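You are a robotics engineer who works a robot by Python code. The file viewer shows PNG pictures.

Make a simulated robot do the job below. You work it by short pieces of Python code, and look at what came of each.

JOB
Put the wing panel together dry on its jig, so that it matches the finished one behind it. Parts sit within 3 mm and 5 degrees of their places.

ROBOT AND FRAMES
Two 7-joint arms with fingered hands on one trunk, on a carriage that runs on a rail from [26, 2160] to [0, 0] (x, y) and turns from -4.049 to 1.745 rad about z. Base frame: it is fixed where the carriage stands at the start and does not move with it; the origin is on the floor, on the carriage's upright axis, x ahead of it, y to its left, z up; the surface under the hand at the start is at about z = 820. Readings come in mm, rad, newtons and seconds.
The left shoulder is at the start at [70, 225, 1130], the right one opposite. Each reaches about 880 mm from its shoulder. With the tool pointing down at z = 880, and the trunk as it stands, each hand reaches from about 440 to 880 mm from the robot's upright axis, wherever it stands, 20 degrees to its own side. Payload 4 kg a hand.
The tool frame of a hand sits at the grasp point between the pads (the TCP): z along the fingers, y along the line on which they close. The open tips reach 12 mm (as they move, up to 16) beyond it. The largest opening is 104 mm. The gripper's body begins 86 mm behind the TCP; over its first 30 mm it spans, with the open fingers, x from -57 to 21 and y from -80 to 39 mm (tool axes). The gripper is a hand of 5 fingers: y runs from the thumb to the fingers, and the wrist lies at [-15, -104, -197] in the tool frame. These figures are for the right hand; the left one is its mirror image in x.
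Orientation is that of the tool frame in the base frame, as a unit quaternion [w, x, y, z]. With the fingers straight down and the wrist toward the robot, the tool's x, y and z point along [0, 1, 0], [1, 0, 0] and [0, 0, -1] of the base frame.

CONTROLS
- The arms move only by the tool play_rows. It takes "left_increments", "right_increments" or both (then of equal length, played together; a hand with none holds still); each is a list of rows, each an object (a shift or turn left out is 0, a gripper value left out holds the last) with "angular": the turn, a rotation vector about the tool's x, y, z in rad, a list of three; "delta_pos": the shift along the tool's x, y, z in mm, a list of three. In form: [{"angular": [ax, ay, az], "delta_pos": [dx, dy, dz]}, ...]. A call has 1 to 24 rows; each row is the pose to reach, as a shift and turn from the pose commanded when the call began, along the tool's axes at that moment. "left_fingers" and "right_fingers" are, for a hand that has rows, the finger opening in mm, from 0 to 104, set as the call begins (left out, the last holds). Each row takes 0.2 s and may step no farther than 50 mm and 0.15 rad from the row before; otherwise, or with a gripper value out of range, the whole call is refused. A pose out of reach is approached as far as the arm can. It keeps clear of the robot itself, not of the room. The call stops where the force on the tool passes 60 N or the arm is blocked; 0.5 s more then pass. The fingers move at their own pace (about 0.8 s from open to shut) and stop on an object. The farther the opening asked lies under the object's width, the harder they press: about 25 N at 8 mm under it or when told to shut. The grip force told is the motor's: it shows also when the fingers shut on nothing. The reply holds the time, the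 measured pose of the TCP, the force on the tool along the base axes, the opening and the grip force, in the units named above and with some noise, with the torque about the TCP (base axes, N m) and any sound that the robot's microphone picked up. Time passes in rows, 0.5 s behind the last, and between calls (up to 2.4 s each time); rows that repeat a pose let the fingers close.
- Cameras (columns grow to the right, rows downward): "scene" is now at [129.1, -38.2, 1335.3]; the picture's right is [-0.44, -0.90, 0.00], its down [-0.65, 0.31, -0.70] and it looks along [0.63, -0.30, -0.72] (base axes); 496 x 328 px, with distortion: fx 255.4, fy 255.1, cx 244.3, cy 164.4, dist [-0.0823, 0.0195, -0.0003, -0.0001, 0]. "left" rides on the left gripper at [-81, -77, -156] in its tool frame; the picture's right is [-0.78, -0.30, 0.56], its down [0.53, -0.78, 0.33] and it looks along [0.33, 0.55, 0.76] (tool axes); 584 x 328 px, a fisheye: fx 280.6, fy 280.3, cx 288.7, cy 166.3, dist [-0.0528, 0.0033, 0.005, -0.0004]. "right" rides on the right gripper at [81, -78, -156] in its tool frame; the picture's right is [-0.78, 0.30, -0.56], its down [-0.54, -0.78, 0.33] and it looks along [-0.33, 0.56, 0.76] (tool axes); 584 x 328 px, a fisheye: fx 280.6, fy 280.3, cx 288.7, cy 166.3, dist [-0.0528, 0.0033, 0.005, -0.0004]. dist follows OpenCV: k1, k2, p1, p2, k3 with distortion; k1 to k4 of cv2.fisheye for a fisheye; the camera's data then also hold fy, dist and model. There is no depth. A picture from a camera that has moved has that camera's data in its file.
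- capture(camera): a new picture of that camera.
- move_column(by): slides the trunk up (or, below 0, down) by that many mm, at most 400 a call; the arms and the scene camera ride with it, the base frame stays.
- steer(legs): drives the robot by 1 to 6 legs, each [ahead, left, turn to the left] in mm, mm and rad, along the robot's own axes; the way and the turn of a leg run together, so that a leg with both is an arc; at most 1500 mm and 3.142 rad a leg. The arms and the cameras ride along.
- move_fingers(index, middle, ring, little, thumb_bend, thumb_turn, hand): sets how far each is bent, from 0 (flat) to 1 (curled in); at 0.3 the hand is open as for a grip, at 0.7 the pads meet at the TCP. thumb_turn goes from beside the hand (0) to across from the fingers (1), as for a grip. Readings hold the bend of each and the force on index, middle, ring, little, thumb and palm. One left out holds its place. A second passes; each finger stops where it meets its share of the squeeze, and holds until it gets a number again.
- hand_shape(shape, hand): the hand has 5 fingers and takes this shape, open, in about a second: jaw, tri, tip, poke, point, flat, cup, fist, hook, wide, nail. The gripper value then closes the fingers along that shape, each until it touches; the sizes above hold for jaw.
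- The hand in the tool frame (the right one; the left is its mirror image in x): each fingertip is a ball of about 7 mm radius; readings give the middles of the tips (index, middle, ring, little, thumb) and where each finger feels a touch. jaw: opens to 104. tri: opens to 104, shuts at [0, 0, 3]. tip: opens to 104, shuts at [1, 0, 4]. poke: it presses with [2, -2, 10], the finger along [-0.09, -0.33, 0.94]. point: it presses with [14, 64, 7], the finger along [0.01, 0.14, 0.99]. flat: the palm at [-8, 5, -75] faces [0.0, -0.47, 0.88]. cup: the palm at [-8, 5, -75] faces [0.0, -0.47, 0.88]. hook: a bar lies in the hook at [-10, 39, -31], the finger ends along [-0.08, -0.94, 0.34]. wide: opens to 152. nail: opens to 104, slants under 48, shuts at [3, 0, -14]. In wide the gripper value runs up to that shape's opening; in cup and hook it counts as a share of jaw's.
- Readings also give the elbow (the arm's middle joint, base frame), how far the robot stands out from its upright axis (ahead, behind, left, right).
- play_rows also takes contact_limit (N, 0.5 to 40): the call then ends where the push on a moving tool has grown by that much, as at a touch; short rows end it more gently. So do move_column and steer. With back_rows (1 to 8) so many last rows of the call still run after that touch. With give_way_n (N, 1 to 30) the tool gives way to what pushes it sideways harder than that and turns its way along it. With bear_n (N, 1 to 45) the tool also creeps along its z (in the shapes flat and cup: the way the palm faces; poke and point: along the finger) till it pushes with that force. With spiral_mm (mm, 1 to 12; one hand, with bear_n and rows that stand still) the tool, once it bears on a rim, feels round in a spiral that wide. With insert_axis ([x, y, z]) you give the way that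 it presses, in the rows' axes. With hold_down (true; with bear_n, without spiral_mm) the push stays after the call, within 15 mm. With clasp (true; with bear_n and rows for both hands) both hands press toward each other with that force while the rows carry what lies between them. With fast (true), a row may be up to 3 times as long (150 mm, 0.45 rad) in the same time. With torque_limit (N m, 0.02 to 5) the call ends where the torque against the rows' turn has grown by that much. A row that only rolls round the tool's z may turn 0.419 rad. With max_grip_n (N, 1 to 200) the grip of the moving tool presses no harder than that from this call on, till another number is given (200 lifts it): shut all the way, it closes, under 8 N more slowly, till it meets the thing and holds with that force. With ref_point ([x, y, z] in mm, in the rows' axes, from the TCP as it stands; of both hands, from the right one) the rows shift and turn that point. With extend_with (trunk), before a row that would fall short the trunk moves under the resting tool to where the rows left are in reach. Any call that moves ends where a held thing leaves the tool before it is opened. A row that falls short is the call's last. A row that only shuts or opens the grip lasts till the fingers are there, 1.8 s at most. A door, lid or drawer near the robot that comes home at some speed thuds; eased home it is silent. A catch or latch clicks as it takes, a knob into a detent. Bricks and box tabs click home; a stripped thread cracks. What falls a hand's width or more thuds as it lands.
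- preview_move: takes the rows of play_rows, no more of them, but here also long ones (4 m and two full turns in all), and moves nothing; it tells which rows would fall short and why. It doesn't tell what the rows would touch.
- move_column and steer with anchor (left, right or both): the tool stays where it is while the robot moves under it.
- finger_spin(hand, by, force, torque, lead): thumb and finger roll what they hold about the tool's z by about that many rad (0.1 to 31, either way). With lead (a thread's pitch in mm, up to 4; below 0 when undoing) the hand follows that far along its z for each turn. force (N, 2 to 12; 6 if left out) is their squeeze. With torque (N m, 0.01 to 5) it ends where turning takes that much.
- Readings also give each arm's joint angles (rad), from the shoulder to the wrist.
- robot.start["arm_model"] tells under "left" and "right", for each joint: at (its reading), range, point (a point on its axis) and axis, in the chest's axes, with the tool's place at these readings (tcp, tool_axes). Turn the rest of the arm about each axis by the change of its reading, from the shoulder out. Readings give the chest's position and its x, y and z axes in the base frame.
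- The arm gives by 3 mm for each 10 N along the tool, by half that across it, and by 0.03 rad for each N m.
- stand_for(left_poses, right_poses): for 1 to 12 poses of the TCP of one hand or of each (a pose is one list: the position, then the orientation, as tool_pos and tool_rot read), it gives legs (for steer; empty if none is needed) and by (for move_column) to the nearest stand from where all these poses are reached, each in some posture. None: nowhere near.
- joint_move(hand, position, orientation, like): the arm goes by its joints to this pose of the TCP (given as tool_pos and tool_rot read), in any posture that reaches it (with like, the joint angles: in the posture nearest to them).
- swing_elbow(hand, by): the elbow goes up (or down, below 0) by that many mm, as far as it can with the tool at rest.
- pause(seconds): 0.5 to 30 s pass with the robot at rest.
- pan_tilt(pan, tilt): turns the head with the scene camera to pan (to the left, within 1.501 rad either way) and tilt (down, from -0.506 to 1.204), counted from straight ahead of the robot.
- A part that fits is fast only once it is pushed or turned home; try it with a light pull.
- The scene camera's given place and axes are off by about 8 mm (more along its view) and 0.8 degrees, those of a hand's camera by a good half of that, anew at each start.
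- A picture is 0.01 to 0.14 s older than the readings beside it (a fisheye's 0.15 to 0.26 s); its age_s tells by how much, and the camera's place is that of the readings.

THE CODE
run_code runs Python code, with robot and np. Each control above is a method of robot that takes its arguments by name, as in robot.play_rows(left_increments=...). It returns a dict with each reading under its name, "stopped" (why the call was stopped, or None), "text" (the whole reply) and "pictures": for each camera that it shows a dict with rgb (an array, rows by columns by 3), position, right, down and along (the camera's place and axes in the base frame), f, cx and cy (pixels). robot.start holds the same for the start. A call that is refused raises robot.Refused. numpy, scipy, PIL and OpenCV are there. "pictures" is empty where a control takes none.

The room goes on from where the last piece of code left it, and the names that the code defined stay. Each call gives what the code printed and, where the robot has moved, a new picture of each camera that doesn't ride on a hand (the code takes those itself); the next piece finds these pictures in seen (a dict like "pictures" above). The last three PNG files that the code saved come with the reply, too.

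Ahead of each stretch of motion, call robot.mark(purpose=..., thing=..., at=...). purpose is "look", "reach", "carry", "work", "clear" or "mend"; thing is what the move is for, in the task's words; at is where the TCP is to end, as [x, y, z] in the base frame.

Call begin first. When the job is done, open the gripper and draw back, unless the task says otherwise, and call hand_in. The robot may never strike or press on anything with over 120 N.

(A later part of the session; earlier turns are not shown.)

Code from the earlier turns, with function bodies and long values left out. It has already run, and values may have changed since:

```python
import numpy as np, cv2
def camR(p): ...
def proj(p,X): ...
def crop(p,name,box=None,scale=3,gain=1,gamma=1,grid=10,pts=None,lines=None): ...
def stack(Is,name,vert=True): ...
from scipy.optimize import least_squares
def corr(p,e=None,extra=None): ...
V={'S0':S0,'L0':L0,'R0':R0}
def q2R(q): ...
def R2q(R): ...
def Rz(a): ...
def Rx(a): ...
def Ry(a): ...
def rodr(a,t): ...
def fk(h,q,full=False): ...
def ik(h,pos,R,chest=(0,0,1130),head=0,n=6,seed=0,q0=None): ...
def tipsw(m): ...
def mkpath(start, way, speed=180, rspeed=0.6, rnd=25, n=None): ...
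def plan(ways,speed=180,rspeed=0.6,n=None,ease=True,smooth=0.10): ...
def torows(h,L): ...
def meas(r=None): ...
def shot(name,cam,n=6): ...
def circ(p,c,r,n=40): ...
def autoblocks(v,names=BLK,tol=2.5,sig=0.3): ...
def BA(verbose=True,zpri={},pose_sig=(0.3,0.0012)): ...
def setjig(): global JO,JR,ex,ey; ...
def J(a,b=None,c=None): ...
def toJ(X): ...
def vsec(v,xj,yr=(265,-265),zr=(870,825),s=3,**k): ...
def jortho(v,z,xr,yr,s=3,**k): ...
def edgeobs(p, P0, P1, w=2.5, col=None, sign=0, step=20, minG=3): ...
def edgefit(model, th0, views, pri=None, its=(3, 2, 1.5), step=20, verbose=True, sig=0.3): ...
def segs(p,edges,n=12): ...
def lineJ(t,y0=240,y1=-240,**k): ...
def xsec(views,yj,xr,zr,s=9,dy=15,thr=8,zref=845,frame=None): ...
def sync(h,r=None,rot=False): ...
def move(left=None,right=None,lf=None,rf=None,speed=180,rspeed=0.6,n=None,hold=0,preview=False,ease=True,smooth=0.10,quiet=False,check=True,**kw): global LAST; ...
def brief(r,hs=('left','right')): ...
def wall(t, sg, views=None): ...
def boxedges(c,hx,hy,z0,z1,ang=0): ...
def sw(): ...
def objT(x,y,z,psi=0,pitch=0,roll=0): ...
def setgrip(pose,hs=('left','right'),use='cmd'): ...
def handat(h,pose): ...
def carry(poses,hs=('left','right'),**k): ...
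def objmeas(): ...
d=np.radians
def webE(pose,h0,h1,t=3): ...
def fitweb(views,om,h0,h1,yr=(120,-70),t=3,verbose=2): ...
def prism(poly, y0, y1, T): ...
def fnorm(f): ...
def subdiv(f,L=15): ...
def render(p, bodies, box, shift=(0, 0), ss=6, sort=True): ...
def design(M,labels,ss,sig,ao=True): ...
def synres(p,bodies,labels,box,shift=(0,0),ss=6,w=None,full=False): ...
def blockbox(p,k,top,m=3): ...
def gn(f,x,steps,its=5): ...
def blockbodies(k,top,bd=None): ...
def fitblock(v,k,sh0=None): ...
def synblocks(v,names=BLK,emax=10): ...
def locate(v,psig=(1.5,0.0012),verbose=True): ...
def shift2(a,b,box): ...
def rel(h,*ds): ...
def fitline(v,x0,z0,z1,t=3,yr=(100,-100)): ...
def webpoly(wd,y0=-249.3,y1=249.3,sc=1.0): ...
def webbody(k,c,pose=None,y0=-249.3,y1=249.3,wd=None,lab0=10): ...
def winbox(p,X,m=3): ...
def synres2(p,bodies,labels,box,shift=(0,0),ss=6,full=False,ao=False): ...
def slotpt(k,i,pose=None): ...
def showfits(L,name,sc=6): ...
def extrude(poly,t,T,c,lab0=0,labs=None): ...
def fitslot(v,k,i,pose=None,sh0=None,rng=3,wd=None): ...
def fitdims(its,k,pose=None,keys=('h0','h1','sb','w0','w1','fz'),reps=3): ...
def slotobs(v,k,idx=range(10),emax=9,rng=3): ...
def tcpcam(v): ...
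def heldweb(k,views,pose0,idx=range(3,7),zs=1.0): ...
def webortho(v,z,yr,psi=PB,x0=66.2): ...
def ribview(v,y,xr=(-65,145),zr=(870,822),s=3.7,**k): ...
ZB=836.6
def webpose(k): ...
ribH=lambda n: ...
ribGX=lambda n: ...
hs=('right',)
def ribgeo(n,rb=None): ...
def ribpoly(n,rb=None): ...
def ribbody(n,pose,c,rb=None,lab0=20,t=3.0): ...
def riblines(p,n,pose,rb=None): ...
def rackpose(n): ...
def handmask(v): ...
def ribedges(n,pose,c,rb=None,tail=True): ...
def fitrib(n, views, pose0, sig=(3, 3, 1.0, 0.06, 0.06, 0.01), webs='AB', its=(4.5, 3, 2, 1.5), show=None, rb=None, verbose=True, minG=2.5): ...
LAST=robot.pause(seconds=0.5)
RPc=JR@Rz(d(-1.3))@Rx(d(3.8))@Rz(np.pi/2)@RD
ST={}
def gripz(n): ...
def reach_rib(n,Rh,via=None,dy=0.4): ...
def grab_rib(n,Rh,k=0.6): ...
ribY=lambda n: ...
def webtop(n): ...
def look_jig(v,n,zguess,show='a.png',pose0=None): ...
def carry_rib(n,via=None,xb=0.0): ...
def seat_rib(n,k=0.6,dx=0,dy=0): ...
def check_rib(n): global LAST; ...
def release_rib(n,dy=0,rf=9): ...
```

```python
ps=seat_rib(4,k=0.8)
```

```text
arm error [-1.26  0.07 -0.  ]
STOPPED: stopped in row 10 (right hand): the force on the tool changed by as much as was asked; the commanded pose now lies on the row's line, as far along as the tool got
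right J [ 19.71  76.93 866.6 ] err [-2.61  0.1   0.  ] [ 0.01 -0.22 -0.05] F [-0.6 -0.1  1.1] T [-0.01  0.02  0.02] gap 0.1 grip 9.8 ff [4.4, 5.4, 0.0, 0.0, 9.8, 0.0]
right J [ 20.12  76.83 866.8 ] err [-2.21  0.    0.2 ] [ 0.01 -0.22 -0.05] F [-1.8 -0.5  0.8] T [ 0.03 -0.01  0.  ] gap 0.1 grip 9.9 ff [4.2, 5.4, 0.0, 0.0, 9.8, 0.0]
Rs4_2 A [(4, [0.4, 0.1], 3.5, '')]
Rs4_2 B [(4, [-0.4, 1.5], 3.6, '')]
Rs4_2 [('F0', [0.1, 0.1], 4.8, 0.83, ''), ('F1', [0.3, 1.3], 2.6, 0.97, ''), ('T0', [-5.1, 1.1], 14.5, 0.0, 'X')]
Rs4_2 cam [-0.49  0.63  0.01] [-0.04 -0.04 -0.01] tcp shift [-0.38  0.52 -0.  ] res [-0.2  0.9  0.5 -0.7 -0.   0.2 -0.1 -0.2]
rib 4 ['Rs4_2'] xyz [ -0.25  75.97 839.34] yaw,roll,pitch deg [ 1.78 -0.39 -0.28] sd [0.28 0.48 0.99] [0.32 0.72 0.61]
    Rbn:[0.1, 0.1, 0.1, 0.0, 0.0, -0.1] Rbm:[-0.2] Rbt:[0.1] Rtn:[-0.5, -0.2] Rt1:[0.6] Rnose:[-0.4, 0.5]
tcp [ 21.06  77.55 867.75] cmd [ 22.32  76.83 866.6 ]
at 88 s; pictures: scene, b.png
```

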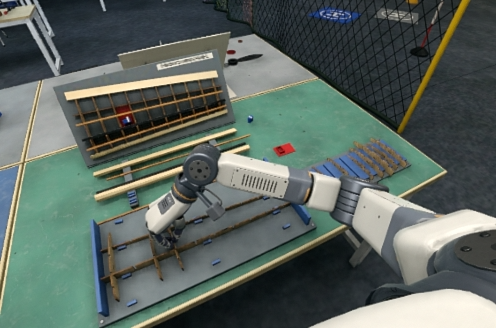

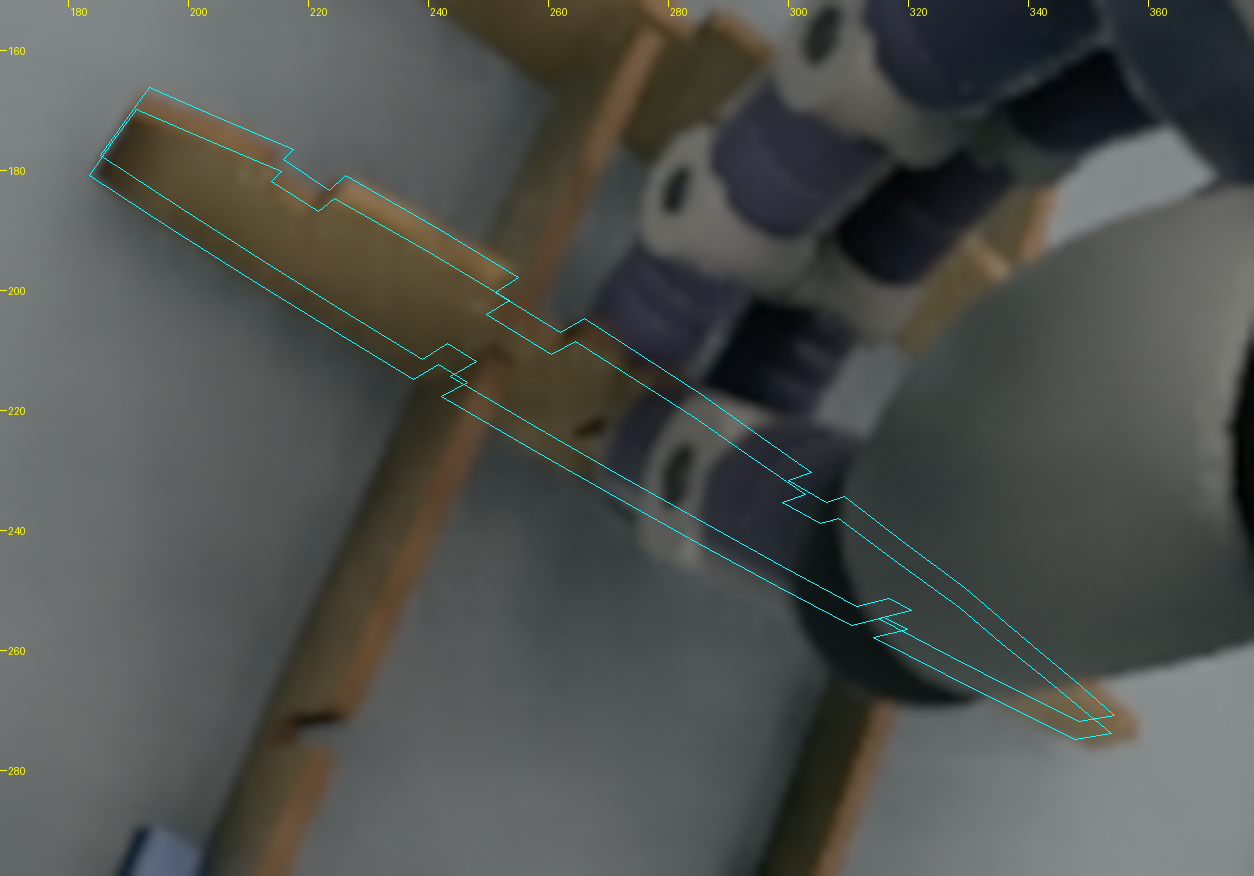

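```python
v='Rs4_2'
for p0 in [(0,75.5,838,0,0,0),(0,75.5,838,0,0,-0.04)]:
    ps=fitrib(4,[v],p0,sig=(3,3,2.0,0.06,0.06,0.05),webs='A',show='a.png')
stack([crop(V[u],None,(290,230,380,300),8,gamma=0.7) for u in ('Rj4','Rs4_2')],'b.png',False)
shot('S21','scene',12);p=corr(V['S21'])
crop(p,'c.png',(120,200,220,300),10,gamma=0.8,lines=riblines(p,4,(0,75,ZB,0,0,0)))
```

```text
rib 4 ['Rs4_2'] xyz [  0.6   76.13 839.13] yaw,roll,pitch deg [ 0.13 -0.64 -3.91] sd [0.28 0.92 1.92] [0.68 0.79 1.32]
    Rbn:[0.1, 0.1, 0.1, 0.0, -0.0, -0.1] Rbm:[-0.3] Rbt:[-0.1, 0.1] Rtn:[-0.5, -0.2] Rt1:[0.5] Rtt:[0.3] Rnose:[0.1, -0.0]
rib 4 ['Rs4_2'] xyz [  0.64  76.22 838.96] yaw,roll,pitch deg [ 0.03 -0.67 -4.12] sd [0.27 0.89 1.87] [0.65 0.78 1.26]
    Rbn:[0.1, 0.1, 0.1, 0.0, -0.0, -0.1] Rbm:[-0.3] Rbt:[-0.2, 0.2] Rtn:[-0.5, -0.1] Rt1:[0.5] Rtt:[0.3] Rnose:[0.1, -0.1]
at 88 s; pictures: a.png, b.png, c.png
```

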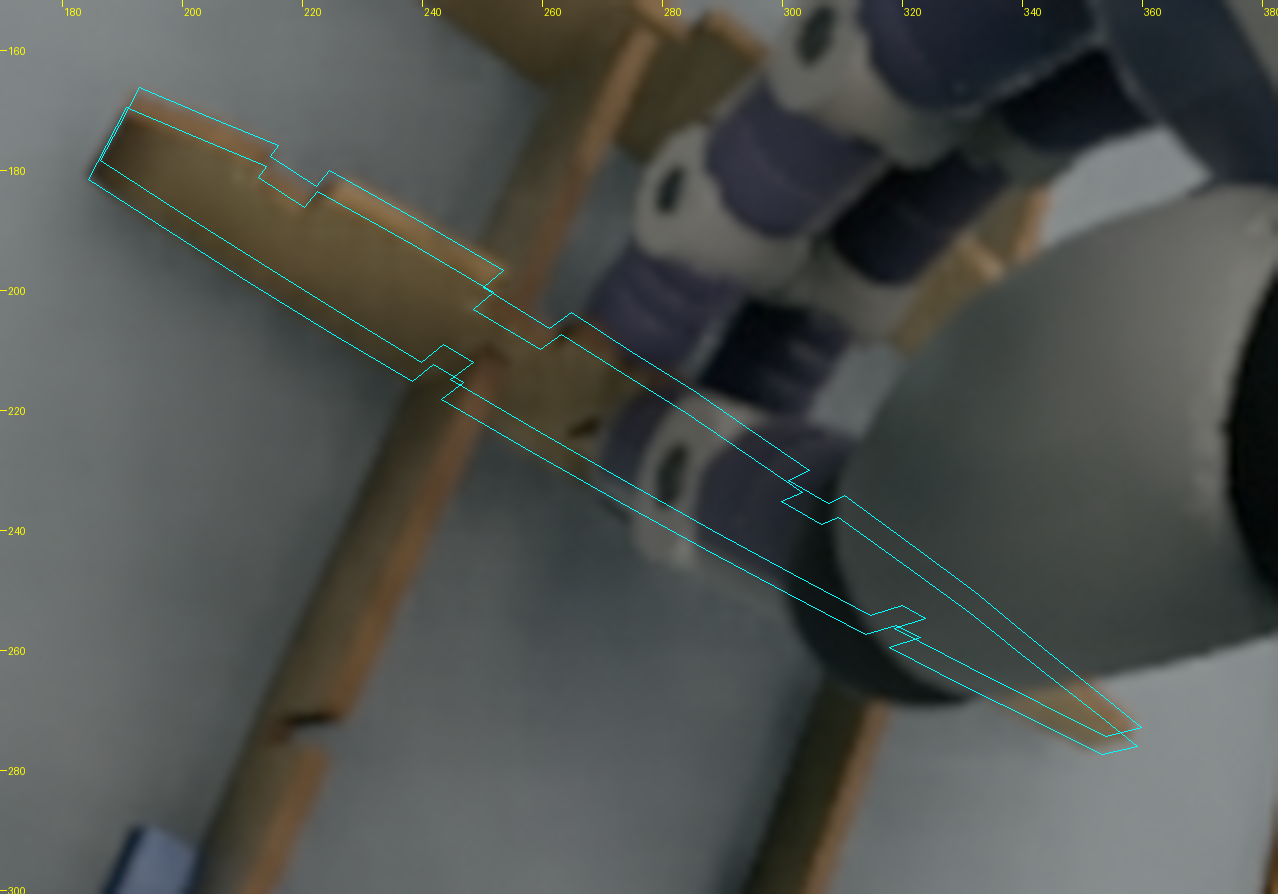

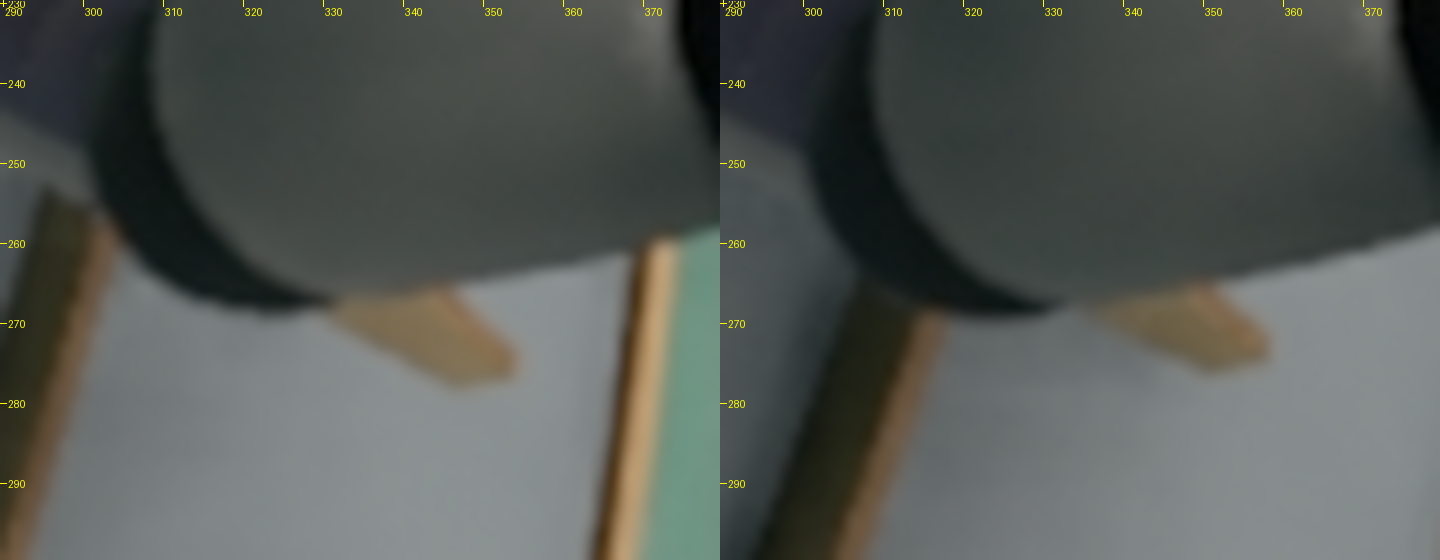

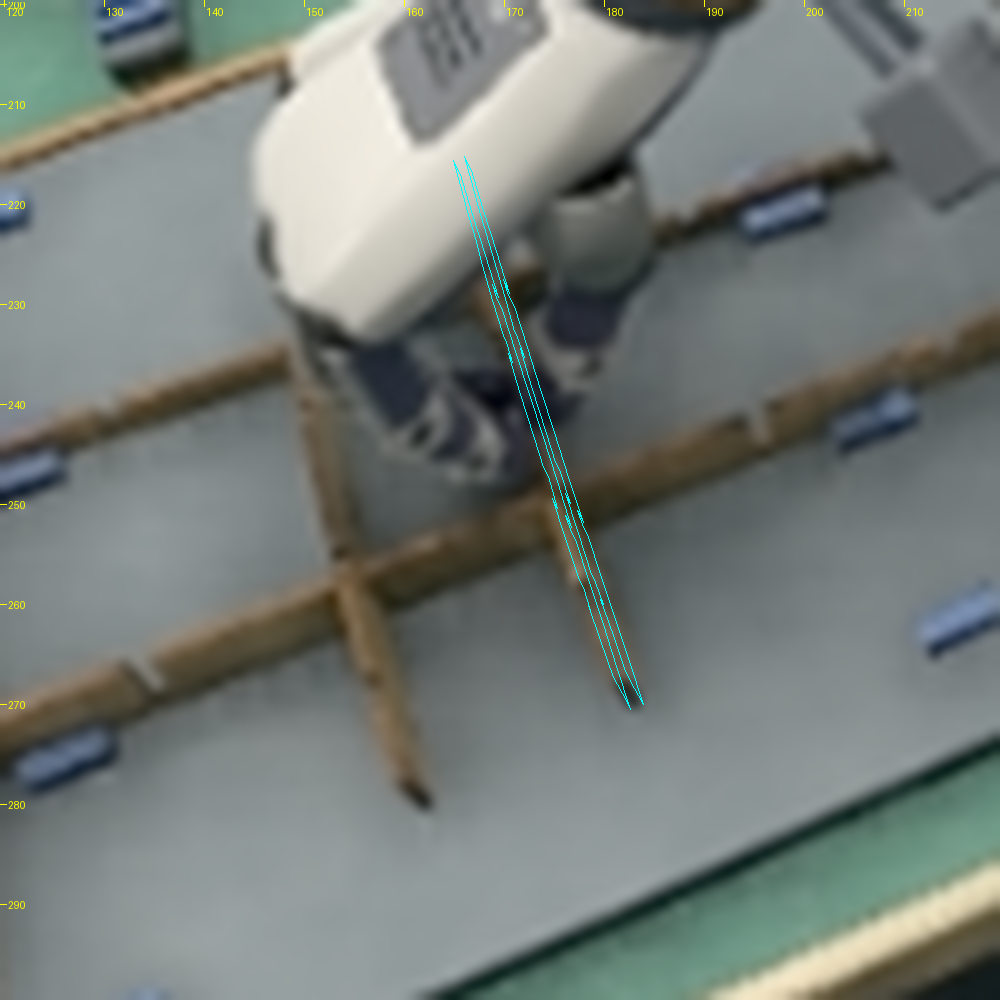

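```python
shot('L21','left',12)
crop(V['L21'],'a.png',None,2.5,gamma=0.8,grid=40)
p=corr(V['S21']);synblocks('S21');locate('S21',psig=(3,0.004));p=corr(V['S21'])
L=riblines(p,4,(0,75,839,0,0,-0.07))+riblines(p,3,(0,125,ZB,0,0,0))+riblines(p,1,(0,225,ZB,0,0,0))
stack([crop(p,None,(135,205,200,290),10,gamma=0.8,lines=L),crop(p,None,(135,205,200,290),10,gamma=0.8)],'c.png',False)
```

```text
S21 [('F0', [0.1, -0.1], 16.2, 0.87, 'X'), ('F1', [-0.0, -0.0], 3.9, 0.8, ''), ('F2', [0.2, -0.1], 3.4, 0.7, ''), ('A0', [5.4, -2.1], 18.0, 0.25, 'X'), ('A1', [-4.1, 3.5], 16.0, 0.16, 'X'), ('A2', [-4.7, 3.7], 19.1, 0.3, 'X'), ('B0', [0.4, -0.3], 20.6, 0.19, 'X'), ('B1', [-3.3, 3.1], 22.8, 0.24, 'X'), ('B2', [-3.7, 3.2], 27.7, 0.15, 'X'), ('T0', [0.0, 0.4], 15.9, 0.81, 'X'), ('T1', [-2.0, -4.0], 20.4, 0.0, 'X'), ('T2', [-2.9, -1.3], 34.0, 0.0, 'X')]
S21 cam [ 0.44 -0.22 -1.06] [ 0.02  0.   -0.  ] tcp shift [ 0.44 -0.22 -1.06] res [ 0. -0. -0.  0.]
at 88 s; pictures: a.png, c.png
```

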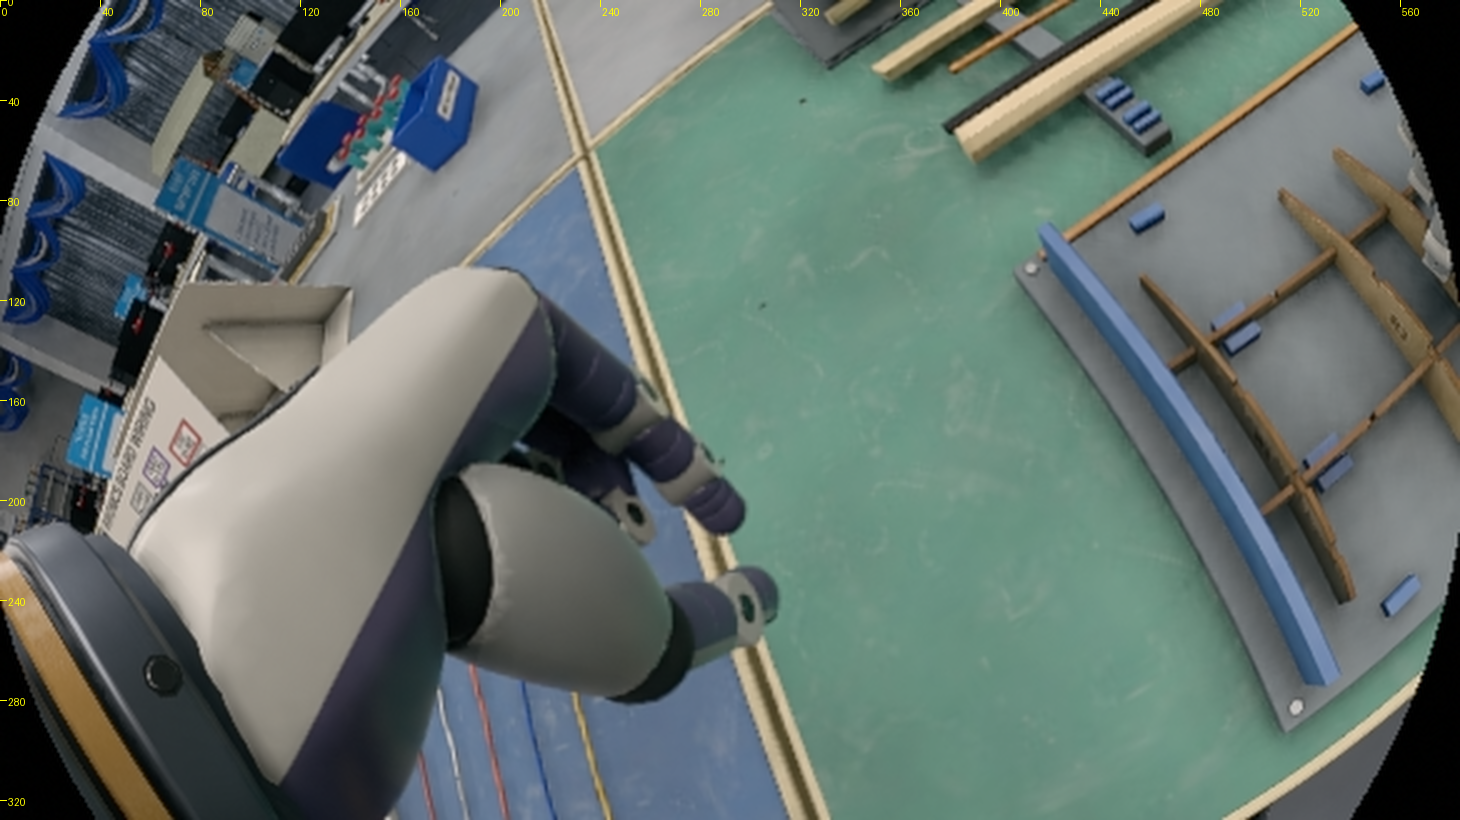

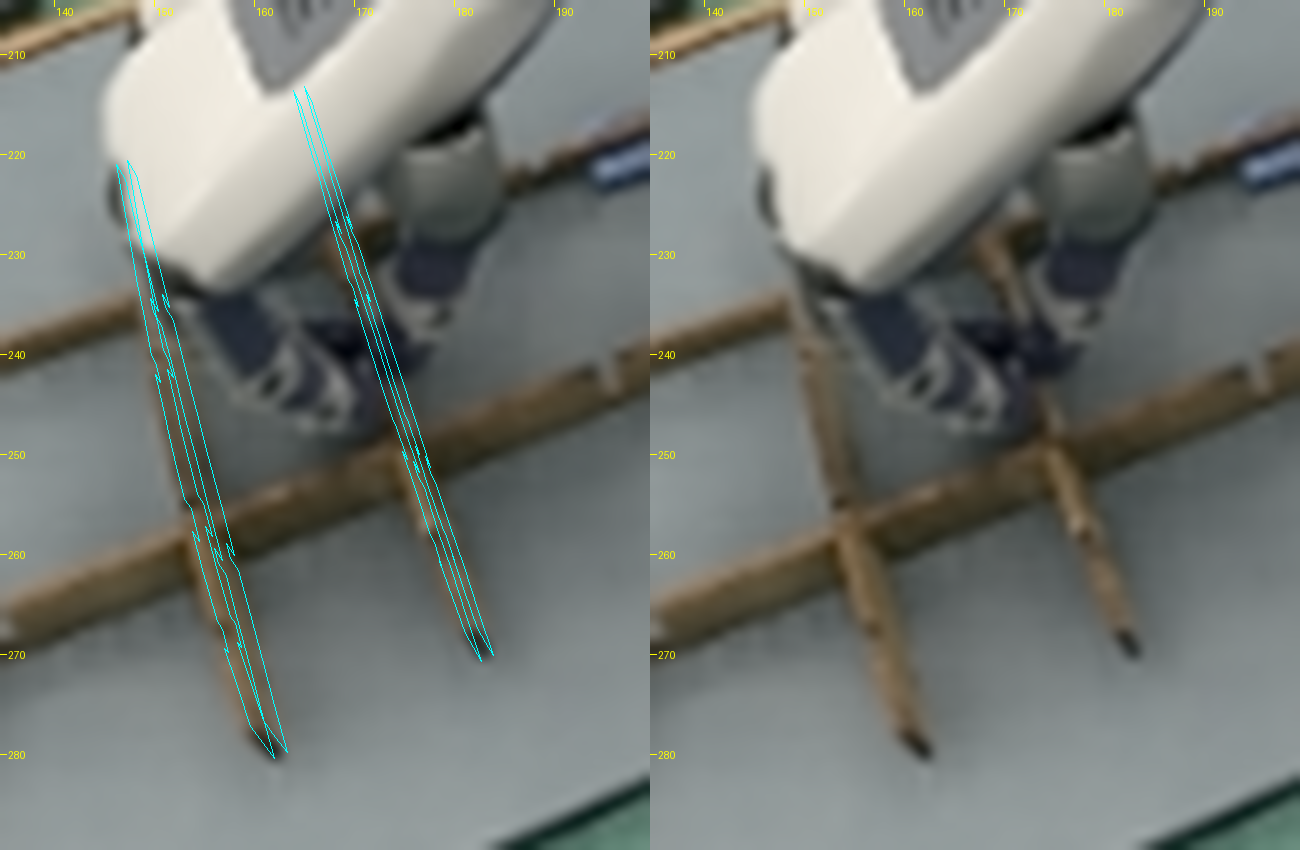

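```python
synblocks('L21');slotobs('L21','A',[1]);slotobs('L21','B',[1]);locate('L21')
p=corr(V['L21'])
L=riblines(p,4,(0,75,839,0,0,-0.07))+riblines(p,3,(0,125,ZB,0,0,0))
stack([crop(p,None,(500,50,580,130),9,gamma=0.8,lines=L),crop(p,None,(500,50,580,130),9,gamma=0.8)],'c.png',False)
```

```text
L21 [('F0', [-1.1, 0.8], 7.1, 0.94, ''), ('A0', [-0.8, 0.9], 15.8, 0.4, 'X'), ('B0', [-0.9, 0.6], 21.2, 0.43, 'X'), ('T0', [-0.8, 0.3], 15.3, 0.81, 'X')]
L21 A [(1, [-1.2, 1.3], 5.7, '')]
L21 B [(1, [-0.1, 0.5], 5.0, '')]
L21 cam [ 0.07 -1.12  0.93] [-0.01  0.02  0.04] tcp shift [-0.04 -1.1   0.89] res [ 0.1  0.   0.4 -0.3 -0.5  0.4]
at 88 s; pictures: c.png
```

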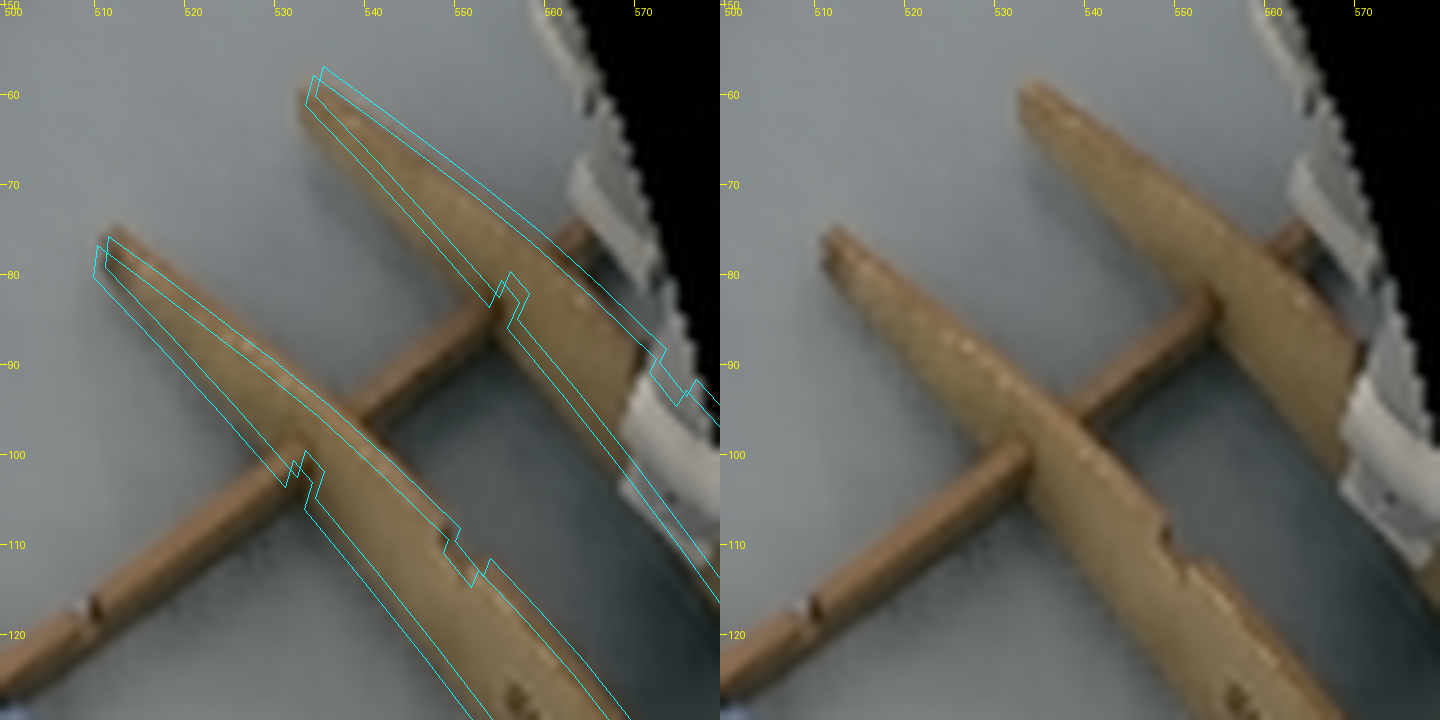

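```python
setgrip((0.4,75.7,839.0,d(1.3),d(-0.3),d(-4)),hs)
robot.mark(purpose='carry',thing='rib 4',at=handat('right',(0,75,ZB))[0].tolist())
carry([(0,75,839.3,d(-0.2),0,d(-4)),(0,75,ZB-2,d(-0.2),0,d(-1))],hs,speed=8,rspeed=0.06,contact_limit=5,ease=False,smooth=0.02)
def check_rib(n,p0=None):
    global LAST
    LAST=robot.pause(seconds=0.5);brief(LAST,hs);ST['k']=ST.get('k',0)+1
    ps,t=look_jig('Rs%d_%d'%(n,ST['k']),n,None,show='b.png',pose0=p0);ST['ps2']=ps;ST['t2']=t;return ps
ps=check_rib(4)
shot('L22','left',12);V['L22']['extra']=V['L21']['extra'];p=corr(V['L22'])
L=riblines(p,4,(0,75,ZB,0,0,0))+riblines(p,3,(0,125,ZB,0,0,0))
stack([crop(p,None,(500,50,580,130),9,gamma=0.8,lines=L),crop(p,None,(500,50,580,130),9,gamma=0.8)],'c.png',False)
```

```text
STOPPED: stopped in row 7 (right hand): the force on the tool changed by as much as was asked; the commanded pose now lies on the row's line, as far along as the tool got
right J [ 20.33  75.83 867.9 ] err [-2.12  0.43  3.07] [0.12 0.72 0.14] F [-3.1 -0.1  0.3] T [-0.03  0.02  0.03] gap 0.1 grip 9.7 ff [4.0, 6.2, 0.1, 0.0, 10.0, 0.0]
right J [ 20.33  75.53 867.7 ] err [-2.11  0.13  2.87] [0.   1.29 0.16] F [-2.1 -0.1  1.9] T [-0.02  0.    0.  ] gap 0.1 grip 10.3 ff [4.0, 6.4, 0.0, 0.0, 9.9, 0.0]
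Rs4_3 A [(4, [0.3, 0.3], 3.5, '')]
Rs4_3 B [(4, [-0.1, 1.8], 3.6, '')]
Rs4_3 [('F0', [0.0, -0.4], 4.2, 0.92, ''), ('F1', [-0.5, 1.1], 2.7, 0.98, ''), ('T0', [0.0, 4.2], 18.7, 0.0, 'X')]
Rs4_3 cam [-0.11  0.87 -0.83] [-0.02 -0.03  0.  ] tcp shift [-0.02  0.82 -0.82] res [-0.3  0.8  0.4 -0.8  0.   0.2 -0.  -0.1]
rib 4 ['Rs4_3'] xyz [ -0.22  75.98 838.88] yaw,roll,pitch deg [ 1.16  1.45 -0.27] sd [0.28 0.47 0.99] [0.3  0.69 0.6 ]
    Rbn:[0.2, 0.0, -0.0, -0.2, 0.0, 0.0] Rbm:[-0.1] Rbt:[0.0] Rtn:[-0.5, -0.2] Rt1:[0.5] Rnose:[-0.5, 0.5]
tcp [ 20.54  76.23 867.24] cmd [ 22.45  75.41 864.83]
at 90 s; pictures: scene, b.png, c.png
```

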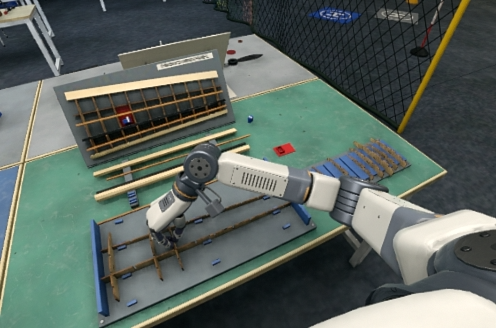

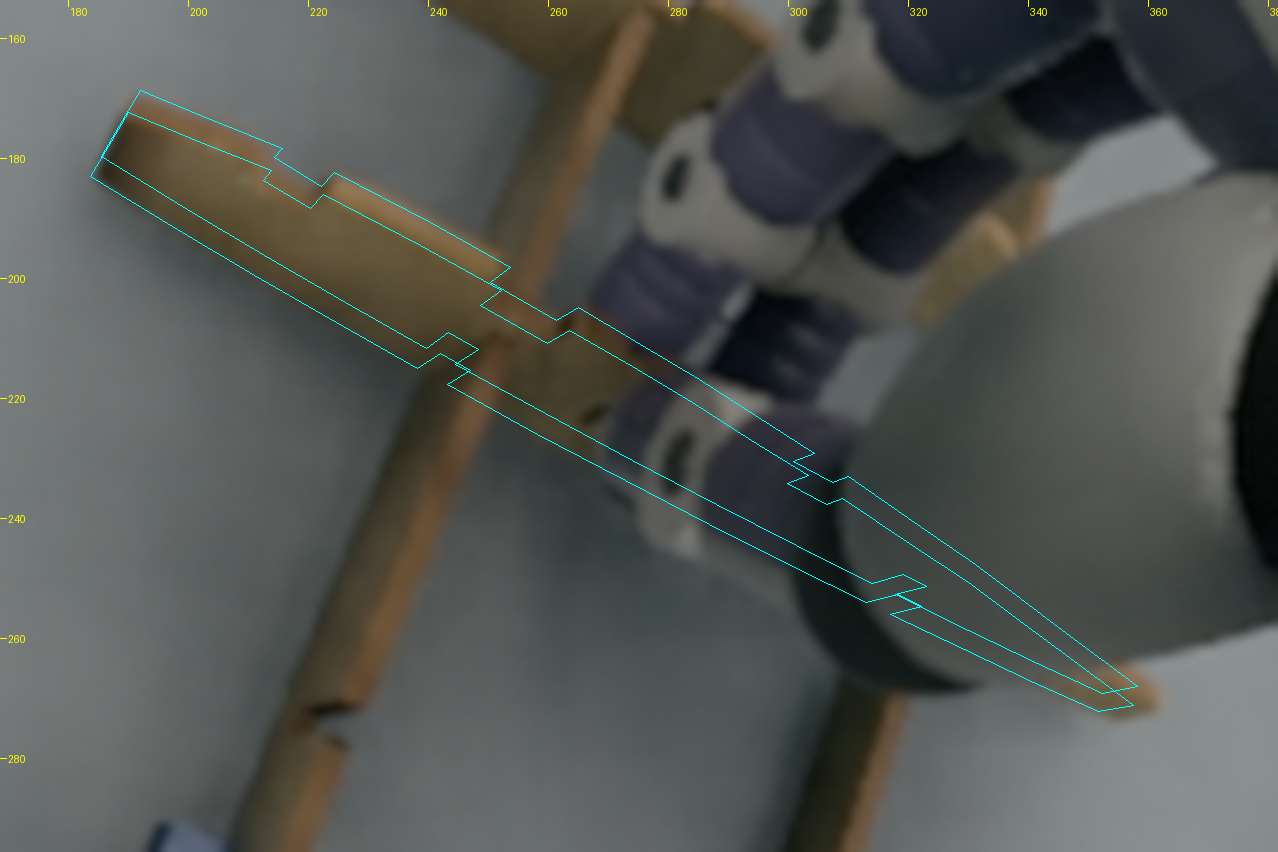

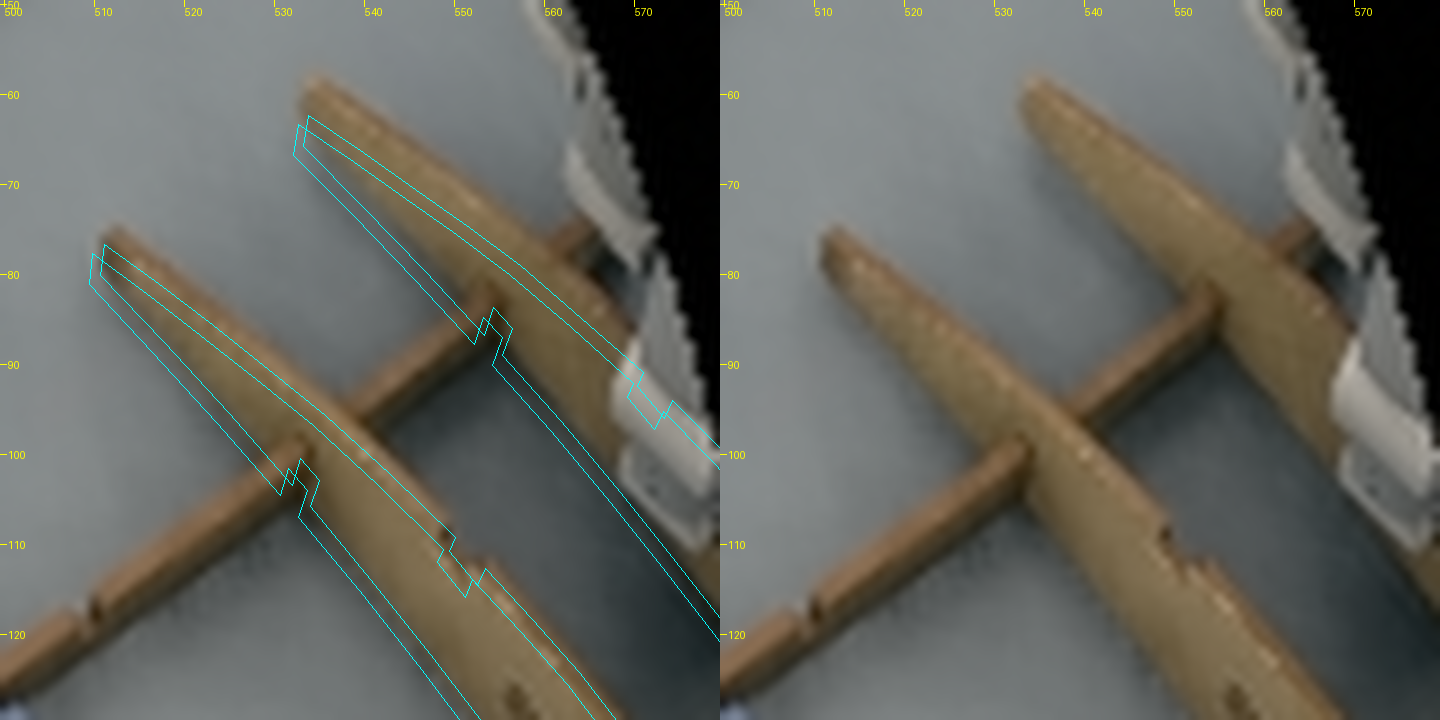

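```python
def ribres(n,v,pose,w=2.5,mask=None):
    p=corr(V[v]);p['mask']=mask;ob=[]
    for k,e in enumerate(ribedges(n,pose,p['position'])):
        o=edgeobs(p,e['a'],e['b'],w,e['col'],e['sign'],e['step'],2.5)
        if o: ob.append((k,e['tag'],np.array([x[0] for x in o]),np.array([x[1] for x in o]),np.array([x[2] for x in o])))
    return ob
for v in ('L21','L22'):
    synblocks(v,['F0','T0'],emax=20);slotobs(v,'A',[1]);slotobs(v,'B',[1]);locate(v)
    V[v]['xmask']=np.zeros((328,584),bool);V[v]['xmask'][40:130,562:]=True
    fitrib(1,[v],(0,225,ZB,0,0,0),sig=(1,3,0.1,0.02,0.02,0.001),webs='AB')
    fitrib(3,[v],(0,125,ZB,0,0,0),sig=(1,3,0.1,0.02,0.02,0.001),webs='AB')
    fitrib(4,[v],(0,75.5,839,0,0,-0.07),sig=(1,1,0.1,0.03,0.02,0.001),webs='AB')
ps=fitrib(4,['Rs4_3'],(0,75.5,839,0,0,-0.06),sig=(3,3,2.0,0.06,0.06,0.05),webs='A',show='a.png')
shot('S22','scene',12);synblocks('S22',['F0','F1','F2','T0'],emax=20);locate('S22',psig=(3,0.004));p=corr(V['S22'])
stack([crop(corr(V[v]),None,(135,205,200,290),10,gamma=0.8) for v in('S21','S22')],'c.png',False)
```

```text
L21 [('F0', [-0.0, 0.0], 7.0, 0.94, ''), ('T0', [-0.3, -0.5], 14.5, 0.81, 'X')]
L21 A [(1, [-1.5, 1.5], 6.1, '')]
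L21 B [(1, [0.5, -0.4], 5.5, '')]
L21 cam [ 0.13 -1.16  1.28] [-0.01  0.02  0.03] tcp shift [ 0.05 -1.15  1.25] res [-0.1  0.1  1.4 -1.4 -0.5  0.6]
rib 1 ['L21'] xyz [ -0.84 221.18 836.6 ] yaw,roll,pitch deg [-0.82 -7.68  0.  ] sd [0.44 0.64 0.1 ] [0.27 1.3  0.06]
    Lbt:[-1.5, -1.1, -0.7, -0.3, 0.1, 0.6] Ltn:[0.8, 0.4] Lt1:[-0.1, -0.3] Lt2:[-0.5] Lt3:[-0.2, -0.3] Ltt:[0.3, 0.5, 0.6, 0.8, 1.0, 1.2] Lnose:[0.0, -0.1]
rib 3 ['L21'] xyz [  0.67 124.53 836.6 ] yaw,roll,pitch deg [-1.    0.43 -0.  ] sd [1.03 0.19 0.1 ] [0.15 0.98 0.06]
    Lbn:[-0.1, -0.1, -0.1] Lbm:[0.0, 0.1, 0.0, 0.1, 0.0, 0.0, 0.0, 0.0, -0.0] Lbt:[0.1, 0.1, 0.1, 0.1, 0.1, 0.0, -0.2] Lt3:[0.3] Ltt:[0.0, -0.2, -0.2, -0.4, -0.4, -0.5]
rib 4 ['L21'] xyz [  1.12  75.8  839.  ] yaw,roll,pitch deg [ 1.38  0.93 -4.01] sd [1.2  0.76 0.1 ] [0.5  1.25 0.06]
    Lbm:[0.1] Lbt:[-0.0, 0.1, 0.2, 0.1, 0.1, 0.2, -0.0] Ltt:[-0.2, -0.3, -0.4, -0.4, -0.3, -0.3]
L22 [('F0', [1.1, -0.9], 7.1, 0.87, ''), ('T0', [0.1, -1.2], 14.3, 0.81, 'X')]
L22 A [(1, [0.4, -0.6], 5.7, '')]
L22 B [(1, [1.1, -1.5], 5.8, '')]
L22 cam [-0.    0.06  0.01] [0.01 0.02 0.03] tcp shift [-0.09  0.12 -0.01] res [-0.   0.   0.5 -0.4 -0.4  0.5]
rib 1 ['L22'] xyz [ -0.72 221.33 836.6 ] yaw,roll,pitch deg [-0.65 -7.92  0.  ] sd [0.45 0.64 0.1 ] [0.27 1.28 0.06]
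    Lbt:[-1.4, -1.1, -0.7, -0.3, 0.1, 0.6] Ltn:[0.8, 0.4] Lt1:[-0.1, -0.3] Lt2:[-0.5] Lt3:[-0.2, -0.3] Ltt:[0.3, 0.5, 0.6, 0.8, 0.9, 1.1] Lnose:[0.1, -0.1]
rib 3 ['L22'] xyz [  0.67 124.82 836.6 ] yaw,roll,pitch deg [-0.8   0.42 -0.  ] sd [1.03 0.19 0.1 ] [0.15 0.98 0.06]
    Lbn:[-0.1, -0.1, -0.1] Lbm:[0.0, 0.0, 0.1, 0.1, 0.1, 0.0, 0.0, -0.0, -0.0] Lbt:[0.1, 0.1, 0.1, 0.0, 0.1, 0.1, -0.2] Lt3:[0.3] Ltt:[0.0, -0.1, -0.3, -0.4, -0.4, -0.5]
rib 4 ['L22'] xyz [  1.78  75.6  839.01] yaw,roll,pitch deg [ 1.37  1.36 -4.01] sd [1.54 0.86 0.1 ] [0.54 1.49 0.06]
    Lbt:[0.1, 0.1, 0.2, 0.2, 0.1, 0.2, 0.0] Ltt:[-0.3, -0.4, -0.5, -0.5, -0.5, -0.4]
rib 4 ['Rs4_3'] xyz [  0.62  75.97 838.99] yaw,roll,pitch deg [-0.02  1.28 -3.07] sd [0.29 0.9  1.9 ] [0.76 0.73 1.66]
    Rbn:[0.3, 0.1, -0.0, -0.1, 0.0, 0.0] Rbm:[-0.1] Rbt:[0.0] Rtn:[-0.4, -0.1] Rt1:[0.4] Rnose:[0.0, -0.0]
S22 [('F0', [0.1, -0.1], 16.1, 0.95, ''), ('F1', [0.2, -0.2], 4.1, 0.93, ''), ('F2', [0.1, -0.2], 3.6, 0.73, ''), ('T0', [0.1, 0.4], 15.9, 0.81, 'X')]
S22 cam [ 0.06  0.59 -0.5 ] [-0.01  0.01 -0.02] tcp shift [ 0.06  0.59 -0.5 ] res [ 0.  -0.  -0.1  0.1  0.  -0. ]
at 90 s; pictures: a.png, c.png
```

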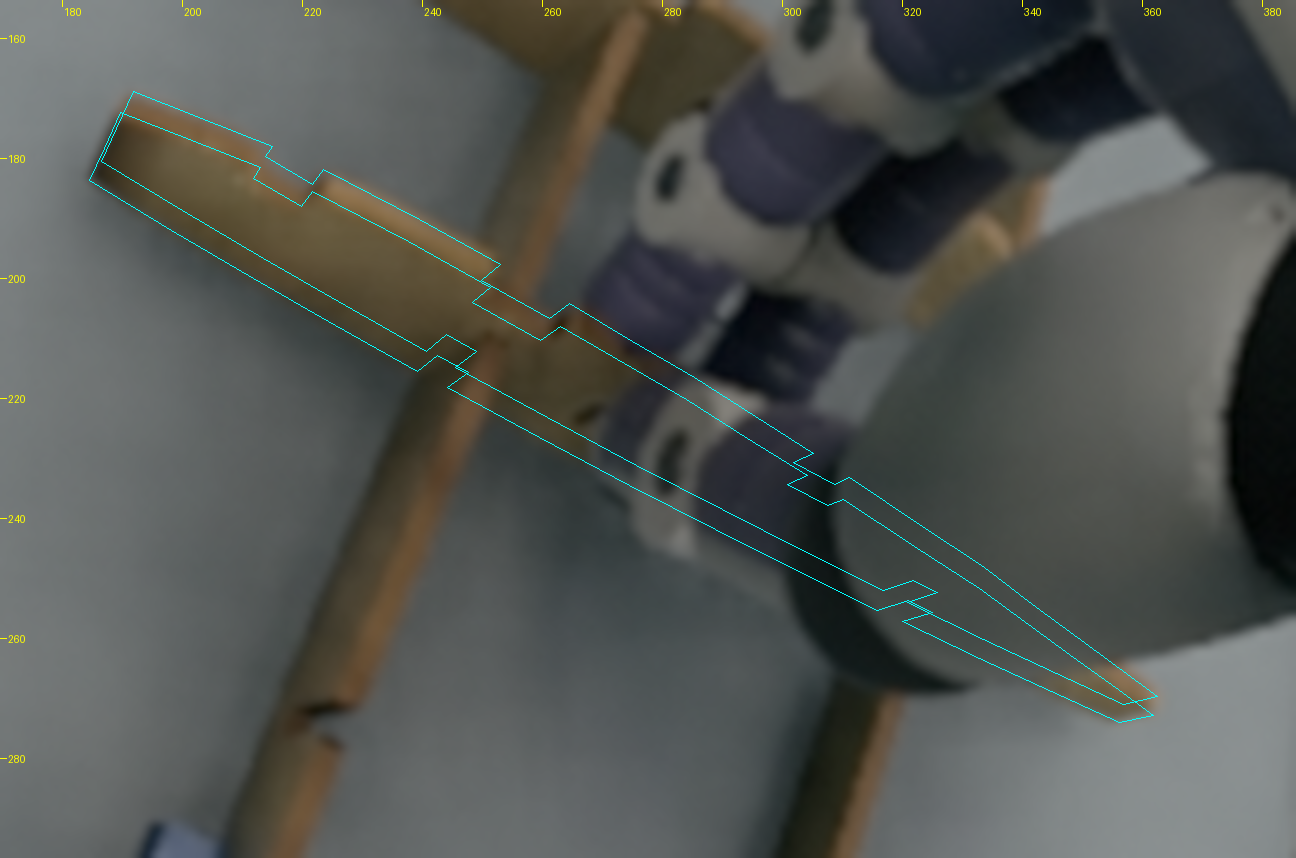

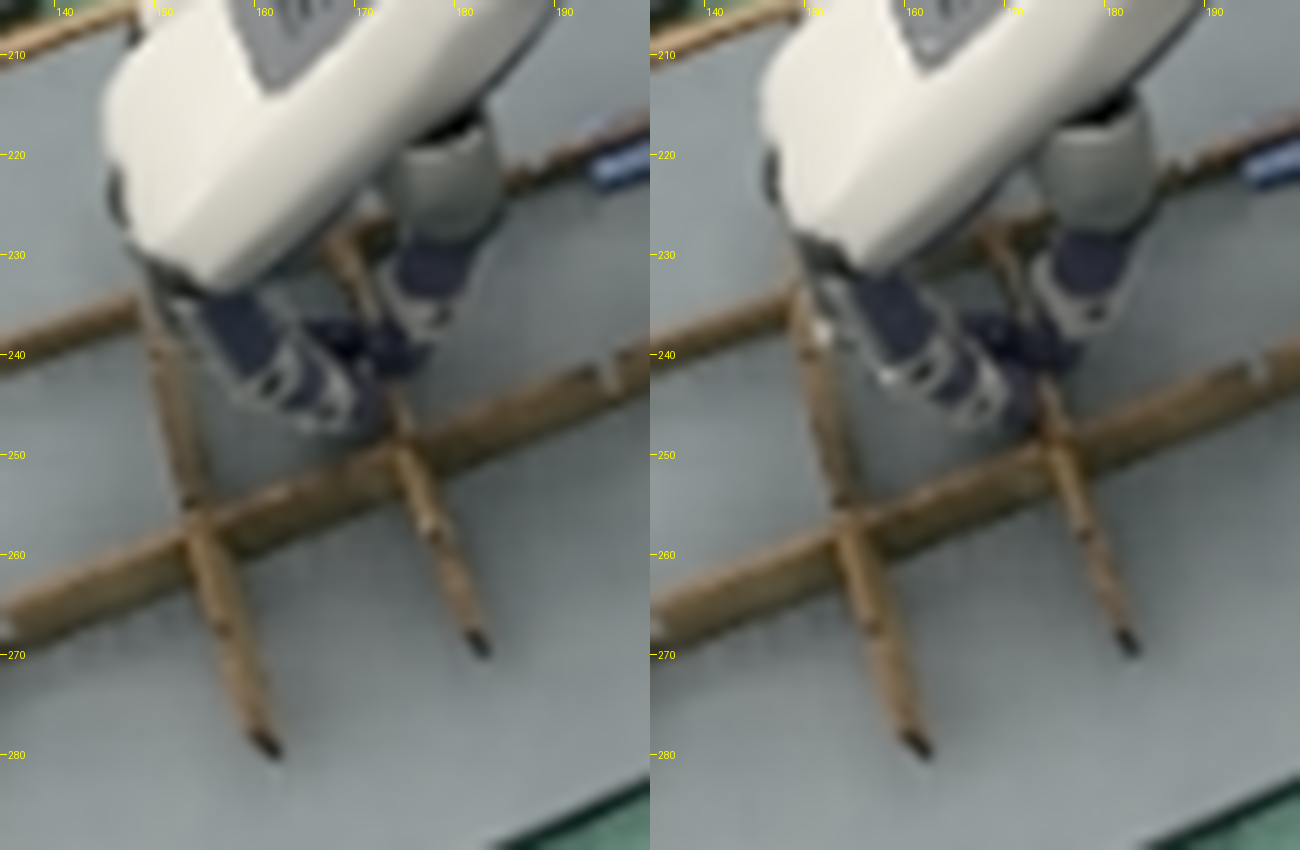

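```python
def trim(v,items,psig=(2,0.003),mask=None):
    # adjust the view's extra so that seated ribs fit
    for it in range(2):
        obs=[(n,ps,ribres(n,v,ps,mask=mask)) for n,ps in items];e0=V[v]['extra'].copy()
        def f(e):
            p=corr(V[v],None,e);r=[]
            for n,ps,ob in obs:
                E=ribedges(n,ps,p['position'])
                for k,tag,tt,uv,nr in ob:
                    if tag in('bm','bt','tt','t3'): r.append(((proj(p,E[k]['a']+tt[:,None]*(E[k]['b']-E[k]['a']))-uv)*nr).sum(1)/(0.2 if tag[0]=='b' else 0.5))
            return np.concatenate(r+[(e-e0)/np.repeat(psig,3)])
        s=least_squares(f,e0,x_scale=[1,1,1,.002,.002,.002],loss='soft_l1');V[v]['extra']=s.x
    print(v,s.x[:3],np.degrees(s.x[3:]),s.fun[:-6].round(1))
for v in('L21','L22'):
    trim(v,[(3,(0.3,125,ZB,0,0,0))],mask=V[v]['xmask'])
ps=fitrib(4,['Rs4_2','L21'],(0,75.5,839,0,0,-0.06),sig=(3,3,3.0,0.06,0.06,0.08),webs='A')
ps=fitrib(4,['Rs4_3','L22'],(0,75.5,839,0,0,-0.06),sig=(3,3,3.0,0.06,0.06,0.08),webs='A',show='a.png')
```

```text
L21 [-1.06 -1.41  0.93] [0.01 0.59 0.66] [ 0.   0.2  0.1  0.1 -0.1 -0.  -0.  -0.1 -0.2  0.3  0.1  0.3  0.3  0.3  0.4 -0.4 -5.4  0.6  0.3  0.2  0.4 -0.  -0.1 -0.3 -0.4 -0.5]
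L22 [-1.21 -0.3  -0.24] [0.02 0.51 0.51] [-0.2 -0.2  0.4  0.2  0.1 -0.  -0.2 -0.2 -0.2  0.4  0.2  0.2  0.1  0.1  0.2 -0.1 -3.3  0.6  0.4  0.3  0.4 -0.  -0.2 -0.4 -0.5 -0.6]
rib 4 ['Rs4_2', 'L21'] xyz [  0.31  76.22 838.95] yaw,roll,pitch deg [ 0.93 -0.3  -2.2 ] sd [0.19 0.39 0.8 ] [0.26 0.66 0.52]
    Rbn:[0.1, 0.1, 0.1, 0.0, -0.0, -0.1] Rbm:[-0.3] Rbt:[-0.2, -0.0] Rtn:[-0.3, -0.0] Rt1:[0.7] Rtt:[1.2] Rnose:[-0.1, 0.2] Lbm:[0.1] Lbt:[0.0, 0.1, 0.2, 0.2, 0.1, 0.2, 0.0] Lt3:[-0.3] Ltt:[-0.3, -0.4, -0.4, -0.4, -0.4, -0.4]
rib 4 ['Rs4_3', 'L22'] xyz [  0.43  75.9  839.18] yaw,roll,pitch deg [ 0.52  1.74 -1.85] sd [0.18 0.4  0.83] [0.25 0.64 0.54]
    Rbn:[0.2, 0.0, -0.1, -0.2, -0.0, -0.0] Rbm:[-0.1] Rbt:[0.0] Rtn:[-0.2, 0.0] Rt1:[0.6] Rnose:[-0.1, 0.1] Lbm:[0.2] Lbt:[0.1, 0.1, 0.2, 0.2, 0.1, 0.2, 0.1] Lt3:[-0.4] Ltt:[-0.3, -0.4, -0.5, -0.5, -0.5, -0.5]
at 90 s; pictures: a.png
```

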